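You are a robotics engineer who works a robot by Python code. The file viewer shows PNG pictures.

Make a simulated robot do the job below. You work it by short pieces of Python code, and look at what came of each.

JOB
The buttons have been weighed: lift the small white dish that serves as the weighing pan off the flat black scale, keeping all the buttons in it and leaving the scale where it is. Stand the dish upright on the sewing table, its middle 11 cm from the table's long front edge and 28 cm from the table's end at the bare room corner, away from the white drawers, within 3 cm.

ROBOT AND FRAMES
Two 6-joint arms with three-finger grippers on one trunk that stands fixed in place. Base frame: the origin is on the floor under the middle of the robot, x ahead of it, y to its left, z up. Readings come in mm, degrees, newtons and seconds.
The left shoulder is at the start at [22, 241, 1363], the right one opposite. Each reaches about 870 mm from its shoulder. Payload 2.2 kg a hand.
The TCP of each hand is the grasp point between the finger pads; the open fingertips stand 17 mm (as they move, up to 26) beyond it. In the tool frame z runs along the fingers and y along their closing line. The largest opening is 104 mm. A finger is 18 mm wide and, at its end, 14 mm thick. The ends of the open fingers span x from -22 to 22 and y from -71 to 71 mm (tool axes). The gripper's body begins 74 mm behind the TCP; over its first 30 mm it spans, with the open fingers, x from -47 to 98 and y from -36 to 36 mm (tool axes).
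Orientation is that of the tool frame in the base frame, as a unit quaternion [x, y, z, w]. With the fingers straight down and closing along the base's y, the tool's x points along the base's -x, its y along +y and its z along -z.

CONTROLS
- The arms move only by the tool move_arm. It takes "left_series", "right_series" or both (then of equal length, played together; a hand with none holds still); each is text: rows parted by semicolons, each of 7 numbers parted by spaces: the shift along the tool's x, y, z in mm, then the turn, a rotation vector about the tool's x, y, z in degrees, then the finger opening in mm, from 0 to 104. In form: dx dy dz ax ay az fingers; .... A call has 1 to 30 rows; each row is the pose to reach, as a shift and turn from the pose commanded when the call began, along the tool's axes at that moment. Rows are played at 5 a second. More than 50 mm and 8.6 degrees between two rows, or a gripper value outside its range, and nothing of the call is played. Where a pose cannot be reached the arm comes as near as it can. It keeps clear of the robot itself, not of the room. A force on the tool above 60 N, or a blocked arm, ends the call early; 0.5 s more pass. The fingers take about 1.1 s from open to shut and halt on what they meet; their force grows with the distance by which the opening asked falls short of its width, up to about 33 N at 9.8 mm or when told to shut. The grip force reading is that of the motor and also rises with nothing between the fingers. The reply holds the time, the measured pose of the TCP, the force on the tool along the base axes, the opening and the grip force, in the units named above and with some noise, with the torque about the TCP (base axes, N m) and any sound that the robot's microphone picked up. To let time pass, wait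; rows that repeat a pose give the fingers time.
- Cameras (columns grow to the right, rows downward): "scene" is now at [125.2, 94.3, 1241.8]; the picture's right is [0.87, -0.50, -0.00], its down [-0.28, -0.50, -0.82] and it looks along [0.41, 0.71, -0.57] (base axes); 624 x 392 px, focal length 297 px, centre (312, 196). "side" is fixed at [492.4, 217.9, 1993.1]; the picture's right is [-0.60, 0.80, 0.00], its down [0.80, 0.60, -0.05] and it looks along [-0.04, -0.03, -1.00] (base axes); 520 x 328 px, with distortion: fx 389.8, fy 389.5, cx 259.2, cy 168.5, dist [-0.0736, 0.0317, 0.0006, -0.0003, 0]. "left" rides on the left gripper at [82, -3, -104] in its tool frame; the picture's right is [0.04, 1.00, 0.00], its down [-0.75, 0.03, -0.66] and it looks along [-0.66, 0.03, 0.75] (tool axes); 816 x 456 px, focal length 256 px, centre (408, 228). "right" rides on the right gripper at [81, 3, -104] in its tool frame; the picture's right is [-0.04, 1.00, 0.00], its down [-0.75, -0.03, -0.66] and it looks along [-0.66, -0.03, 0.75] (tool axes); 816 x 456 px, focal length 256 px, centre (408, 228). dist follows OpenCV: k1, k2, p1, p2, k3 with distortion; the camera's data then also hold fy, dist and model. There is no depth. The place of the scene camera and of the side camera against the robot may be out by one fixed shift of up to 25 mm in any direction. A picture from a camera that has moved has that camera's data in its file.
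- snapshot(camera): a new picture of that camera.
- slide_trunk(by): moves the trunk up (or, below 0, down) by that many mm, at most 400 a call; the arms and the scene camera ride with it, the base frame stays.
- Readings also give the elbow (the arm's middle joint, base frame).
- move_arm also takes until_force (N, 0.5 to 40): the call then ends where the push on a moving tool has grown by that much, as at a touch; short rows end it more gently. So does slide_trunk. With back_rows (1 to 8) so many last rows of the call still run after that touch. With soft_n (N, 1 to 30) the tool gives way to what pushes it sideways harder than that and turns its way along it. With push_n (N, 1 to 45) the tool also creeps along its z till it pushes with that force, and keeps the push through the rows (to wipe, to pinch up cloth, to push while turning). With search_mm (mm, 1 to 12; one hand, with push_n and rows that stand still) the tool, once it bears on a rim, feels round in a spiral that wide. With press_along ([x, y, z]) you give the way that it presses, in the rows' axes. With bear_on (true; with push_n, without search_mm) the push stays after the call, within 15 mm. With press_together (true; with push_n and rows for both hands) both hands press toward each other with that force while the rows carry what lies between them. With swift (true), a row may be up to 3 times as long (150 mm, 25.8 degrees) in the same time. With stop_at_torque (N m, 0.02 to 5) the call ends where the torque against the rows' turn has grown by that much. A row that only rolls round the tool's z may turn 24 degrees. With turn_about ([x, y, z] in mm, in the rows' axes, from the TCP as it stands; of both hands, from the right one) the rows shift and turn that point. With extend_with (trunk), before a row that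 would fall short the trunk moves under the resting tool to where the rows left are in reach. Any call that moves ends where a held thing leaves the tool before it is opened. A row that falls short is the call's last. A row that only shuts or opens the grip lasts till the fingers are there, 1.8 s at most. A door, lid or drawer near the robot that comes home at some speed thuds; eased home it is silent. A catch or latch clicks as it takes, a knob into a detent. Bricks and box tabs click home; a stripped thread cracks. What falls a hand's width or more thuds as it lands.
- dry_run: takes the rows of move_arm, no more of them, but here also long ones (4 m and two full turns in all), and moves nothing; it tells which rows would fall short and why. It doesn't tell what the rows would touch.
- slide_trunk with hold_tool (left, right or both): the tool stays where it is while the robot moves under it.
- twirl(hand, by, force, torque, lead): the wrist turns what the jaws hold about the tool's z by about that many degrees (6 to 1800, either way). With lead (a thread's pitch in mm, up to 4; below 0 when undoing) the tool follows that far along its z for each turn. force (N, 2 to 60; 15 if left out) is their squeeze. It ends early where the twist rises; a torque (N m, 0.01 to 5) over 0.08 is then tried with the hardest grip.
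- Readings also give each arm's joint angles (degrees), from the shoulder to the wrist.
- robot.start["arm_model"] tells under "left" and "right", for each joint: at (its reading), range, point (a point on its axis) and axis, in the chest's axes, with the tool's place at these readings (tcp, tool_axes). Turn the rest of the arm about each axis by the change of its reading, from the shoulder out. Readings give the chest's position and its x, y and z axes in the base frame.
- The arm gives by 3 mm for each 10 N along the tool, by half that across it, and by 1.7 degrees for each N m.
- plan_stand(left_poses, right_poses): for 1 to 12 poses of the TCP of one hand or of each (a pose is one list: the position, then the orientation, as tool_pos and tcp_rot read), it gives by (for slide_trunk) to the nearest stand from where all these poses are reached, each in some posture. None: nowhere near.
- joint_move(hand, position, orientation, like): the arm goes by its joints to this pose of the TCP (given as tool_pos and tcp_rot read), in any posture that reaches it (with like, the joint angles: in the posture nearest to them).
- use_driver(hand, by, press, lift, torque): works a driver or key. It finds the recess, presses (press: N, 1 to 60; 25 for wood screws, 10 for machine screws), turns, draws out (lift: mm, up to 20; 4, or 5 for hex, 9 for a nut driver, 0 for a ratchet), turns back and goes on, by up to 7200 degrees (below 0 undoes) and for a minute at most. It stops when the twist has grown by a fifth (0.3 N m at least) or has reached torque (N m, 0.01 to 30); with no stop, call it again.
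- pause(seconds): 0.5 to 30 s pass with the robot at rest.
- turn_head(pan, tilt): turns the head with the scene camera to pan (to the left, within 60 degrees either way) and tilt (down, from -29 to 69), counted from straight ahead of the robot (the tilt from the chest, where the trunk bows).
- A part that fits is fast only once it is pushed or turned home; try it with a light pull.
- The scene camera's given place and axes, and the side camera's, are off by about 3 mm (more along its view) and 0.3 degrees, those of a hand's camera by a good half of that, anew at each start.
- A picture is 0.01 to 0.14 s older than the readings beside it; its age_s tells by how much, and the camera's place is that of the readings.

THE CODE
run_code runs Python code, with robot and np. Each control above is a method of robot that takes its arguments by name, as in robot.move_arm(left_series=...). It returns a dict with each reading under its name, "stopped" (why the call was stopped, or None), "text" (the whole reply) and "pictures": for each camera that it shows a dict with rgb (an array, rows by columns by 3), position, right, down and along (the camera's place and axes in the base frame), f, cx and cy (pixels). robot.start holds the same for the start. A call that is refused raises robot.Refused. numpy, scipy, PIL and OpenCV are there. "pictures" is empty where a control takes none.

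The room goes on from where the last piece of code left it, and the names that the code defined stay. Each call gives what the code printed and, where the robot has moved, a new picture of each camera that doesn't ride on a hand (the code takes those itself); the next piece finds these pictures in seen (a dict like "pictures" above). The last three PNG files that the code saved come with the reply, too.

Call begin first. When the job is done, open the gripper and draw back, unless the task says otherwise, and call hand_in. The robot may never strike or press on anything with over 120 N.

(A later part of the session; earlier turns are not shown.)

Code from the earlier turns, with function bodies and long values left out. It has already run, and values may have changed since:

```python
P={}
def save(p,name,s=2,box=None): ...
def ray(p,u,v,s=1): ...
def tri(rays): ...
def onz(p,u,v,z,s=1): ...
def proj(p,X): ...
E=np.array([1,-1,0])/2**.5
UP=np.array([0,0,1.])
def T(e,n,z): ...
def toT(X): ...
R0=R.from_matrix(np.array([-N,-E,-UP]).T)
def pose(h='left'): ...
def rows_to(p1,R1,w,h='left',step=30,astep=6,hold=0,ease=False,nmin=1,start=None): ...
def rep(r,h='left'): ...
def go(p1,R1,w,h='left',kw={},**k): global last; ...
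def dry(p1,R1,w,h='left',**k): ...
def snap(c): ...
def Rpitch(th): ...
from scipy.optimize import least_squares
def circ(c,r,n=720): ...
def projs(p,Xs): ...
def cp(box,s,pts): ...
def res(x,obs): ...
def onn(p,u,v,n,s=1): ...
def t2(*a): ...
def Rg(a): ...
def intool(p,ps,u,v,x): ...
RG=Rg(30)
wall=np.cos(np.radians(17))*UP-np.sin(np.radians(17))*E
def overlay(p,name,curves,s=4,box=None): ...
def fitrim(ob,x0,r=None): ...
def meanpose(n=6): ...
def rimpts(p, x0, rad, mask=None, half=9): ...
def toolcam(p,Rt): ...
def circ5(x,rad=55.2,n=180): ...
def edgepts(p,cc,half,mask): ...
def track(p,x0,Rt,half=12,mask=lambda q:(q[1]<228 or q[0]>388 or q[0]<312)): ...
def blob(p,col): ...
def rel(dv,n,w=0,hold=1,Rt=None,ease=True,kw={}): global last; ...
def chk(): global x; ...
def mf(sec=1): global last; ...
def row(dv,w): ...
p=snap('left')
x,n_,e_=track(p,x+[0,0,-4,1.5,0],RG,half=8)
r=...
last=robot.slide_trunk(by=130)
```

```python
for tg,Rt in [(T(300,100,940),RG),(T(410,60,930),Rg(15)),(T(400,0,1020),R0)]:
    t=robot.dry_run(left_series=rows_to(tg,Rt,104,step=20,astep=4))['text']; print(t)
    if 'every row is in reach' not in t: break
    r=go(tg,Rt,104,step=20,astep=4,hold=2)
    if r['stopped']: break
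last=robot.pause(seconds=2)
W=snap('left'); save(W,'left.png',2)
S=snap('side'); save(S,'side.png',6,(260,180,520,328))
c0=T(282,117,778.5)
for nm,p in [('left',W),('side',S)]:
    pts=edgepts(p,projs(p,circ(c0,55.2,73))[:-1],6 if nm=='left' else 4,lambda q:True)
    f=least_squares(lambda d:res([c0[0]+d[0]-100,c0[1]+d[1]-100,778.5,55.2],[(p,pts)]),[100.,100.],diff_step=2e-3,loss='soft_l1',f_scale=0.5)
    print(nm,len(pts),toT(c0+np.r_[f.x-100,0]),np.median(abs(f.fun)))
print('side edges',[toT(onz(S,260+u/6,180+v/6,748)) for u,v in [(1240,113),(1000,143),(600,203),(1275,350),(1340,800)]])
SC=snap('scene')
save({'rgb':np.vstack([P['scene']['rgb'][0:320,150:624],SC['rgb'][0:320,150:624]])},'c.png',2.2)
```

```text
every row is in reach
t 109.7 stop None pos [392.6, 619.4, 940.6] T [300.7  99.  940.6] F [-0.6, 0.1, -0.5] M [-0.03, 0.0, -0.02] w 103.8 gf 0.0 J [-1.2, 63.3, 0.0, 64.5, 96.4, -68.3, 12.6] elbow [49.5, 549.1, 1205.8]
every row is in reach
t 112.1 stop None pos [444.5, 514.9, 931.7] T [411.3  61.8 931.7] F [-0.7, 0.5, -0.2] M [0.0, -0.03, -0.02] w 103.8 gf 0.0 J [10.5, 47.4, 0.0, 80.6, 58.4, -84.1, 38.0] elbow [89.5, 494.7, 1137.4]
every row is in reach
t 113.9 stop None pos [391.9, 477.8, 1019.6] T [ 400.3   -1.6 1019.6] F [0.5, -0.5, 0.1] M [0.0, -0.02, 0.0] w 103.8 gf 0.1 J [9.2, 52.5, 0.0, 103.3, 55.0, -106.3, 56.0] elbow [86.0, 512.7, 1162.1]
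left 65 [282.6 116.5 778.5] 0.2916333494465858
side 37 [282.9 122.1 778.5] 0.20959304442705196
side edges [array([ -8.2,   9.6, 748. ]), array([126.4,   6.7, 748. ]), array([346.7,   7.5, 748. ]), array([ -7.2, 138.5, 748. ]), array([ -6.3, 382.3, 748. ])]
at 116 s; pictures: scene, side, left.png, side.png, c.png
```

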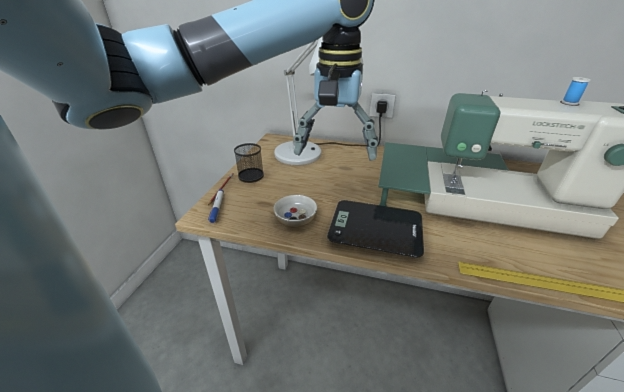

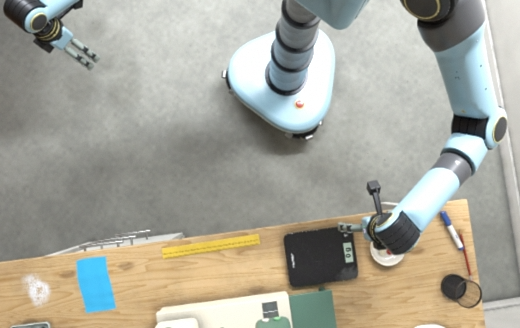

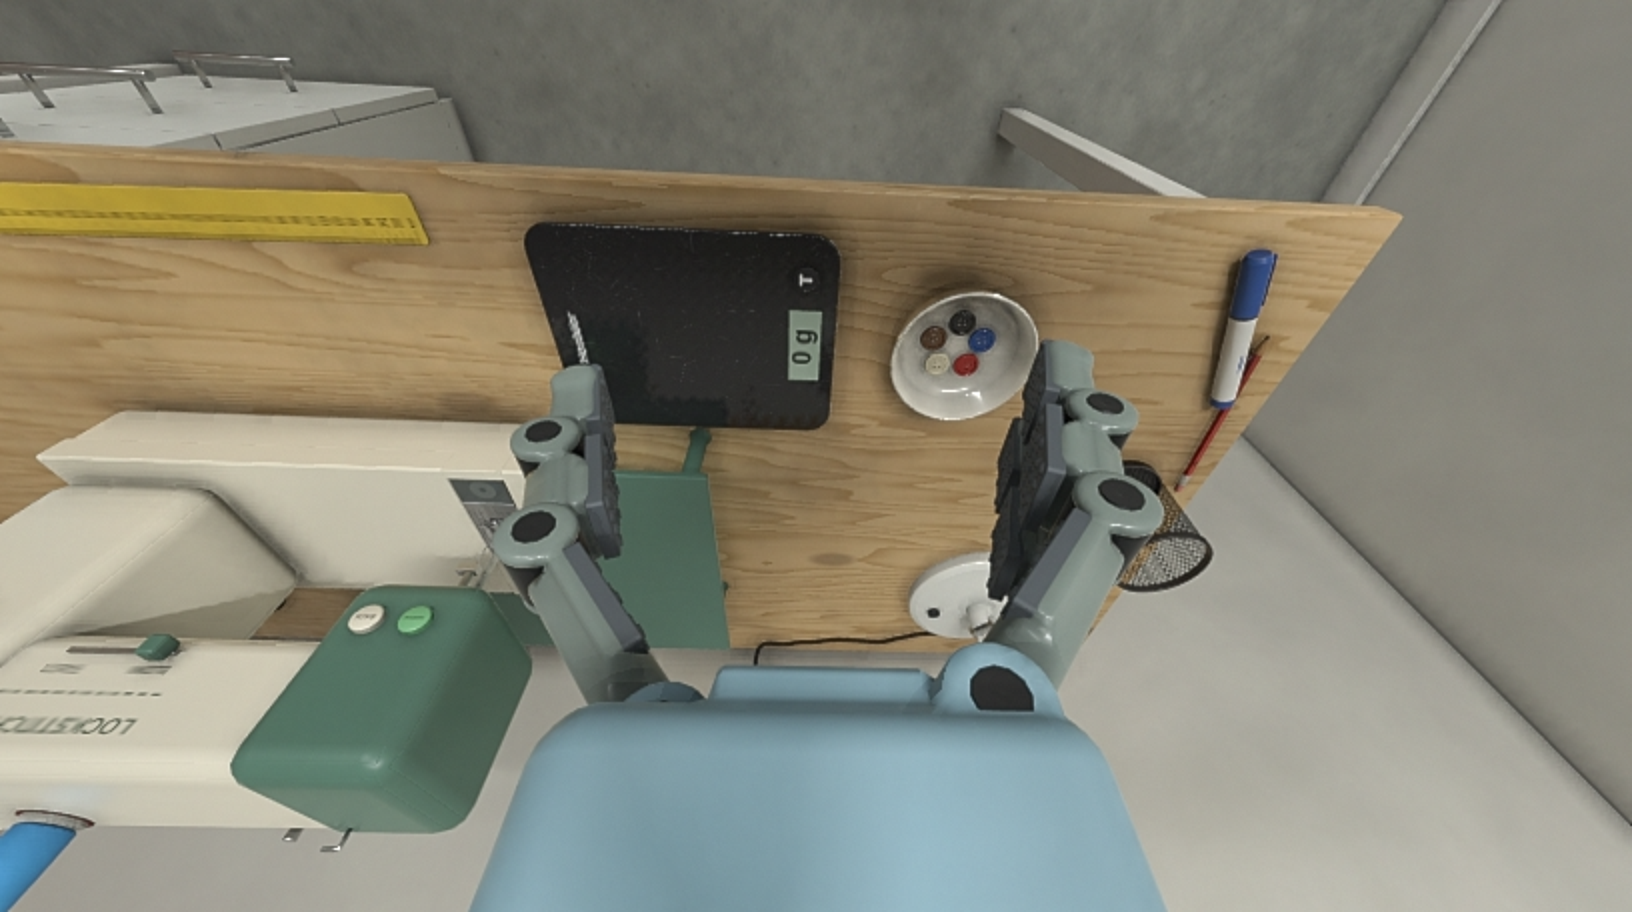

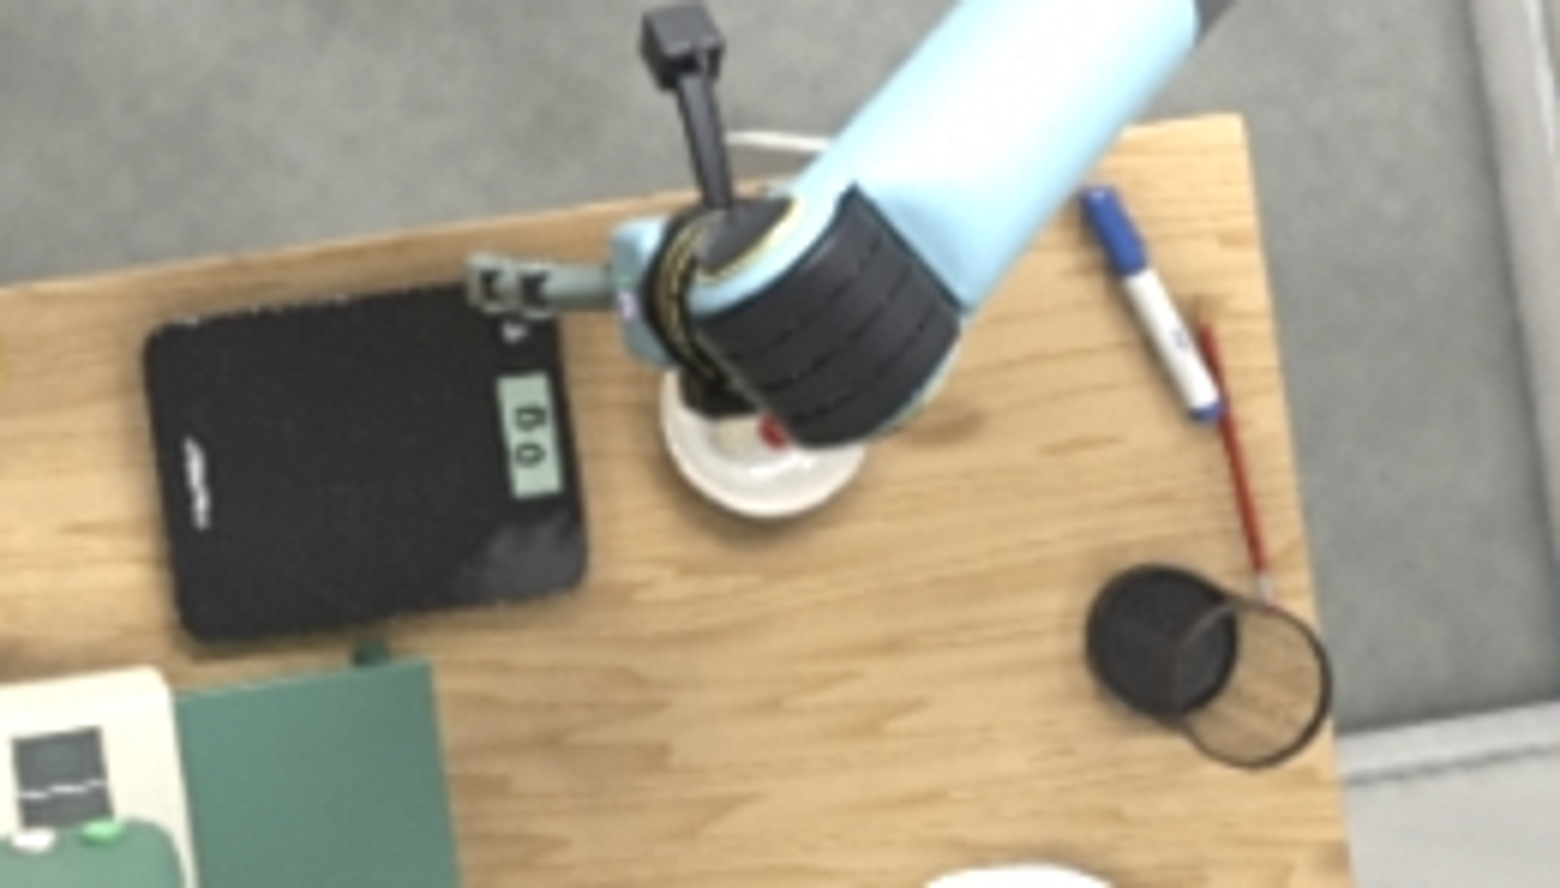

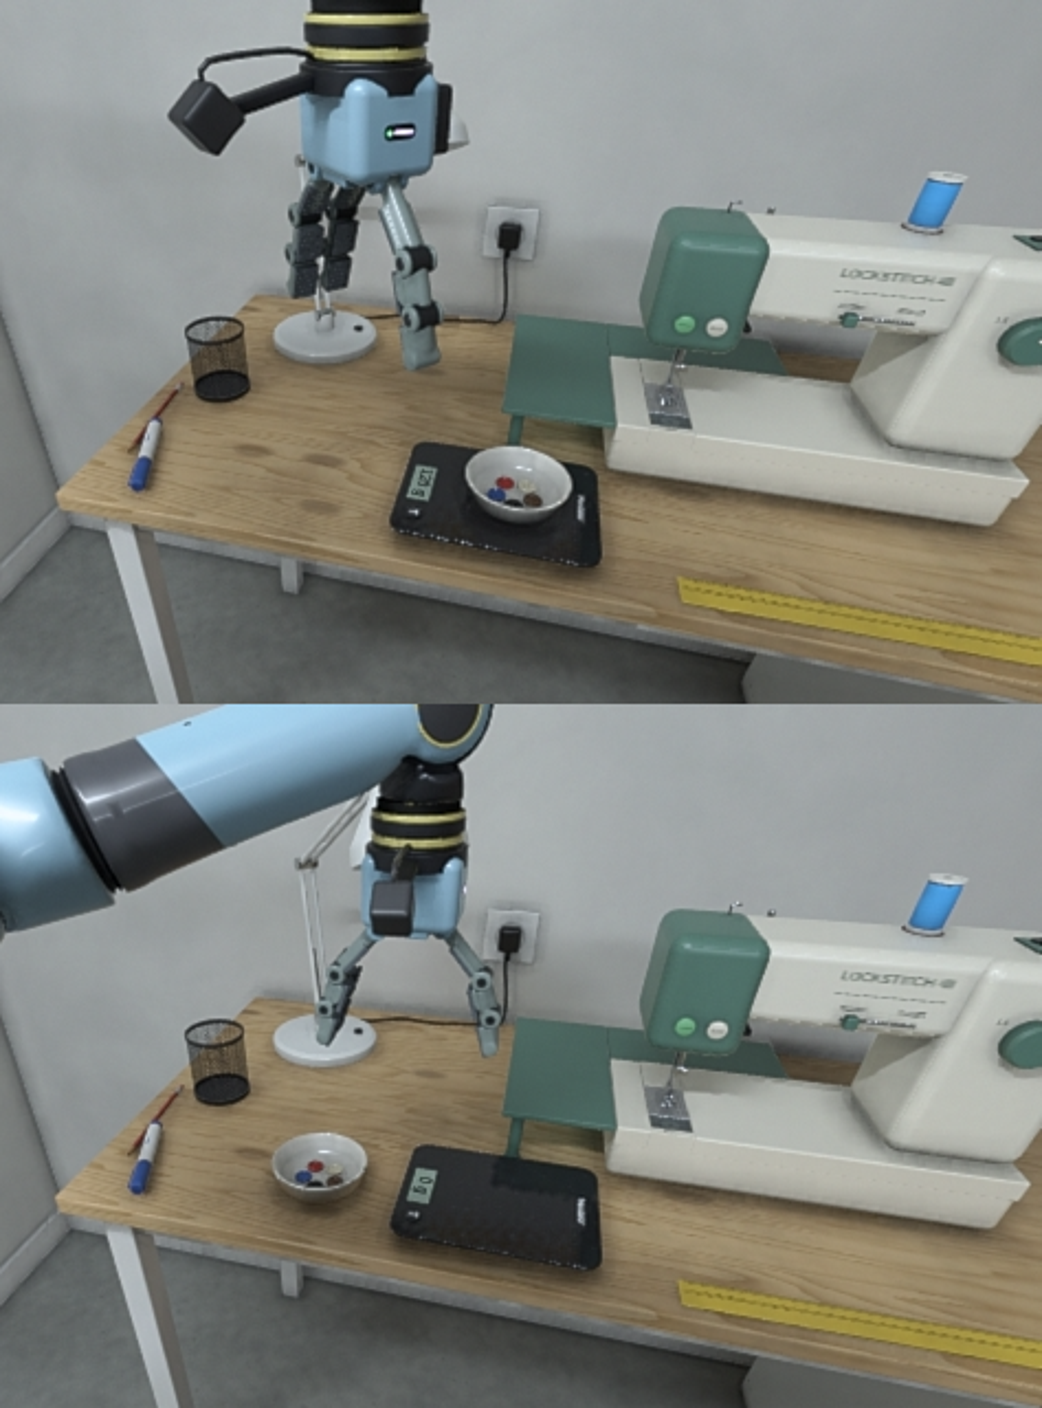

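Request:
hand_in()

```text
Handed in.
```

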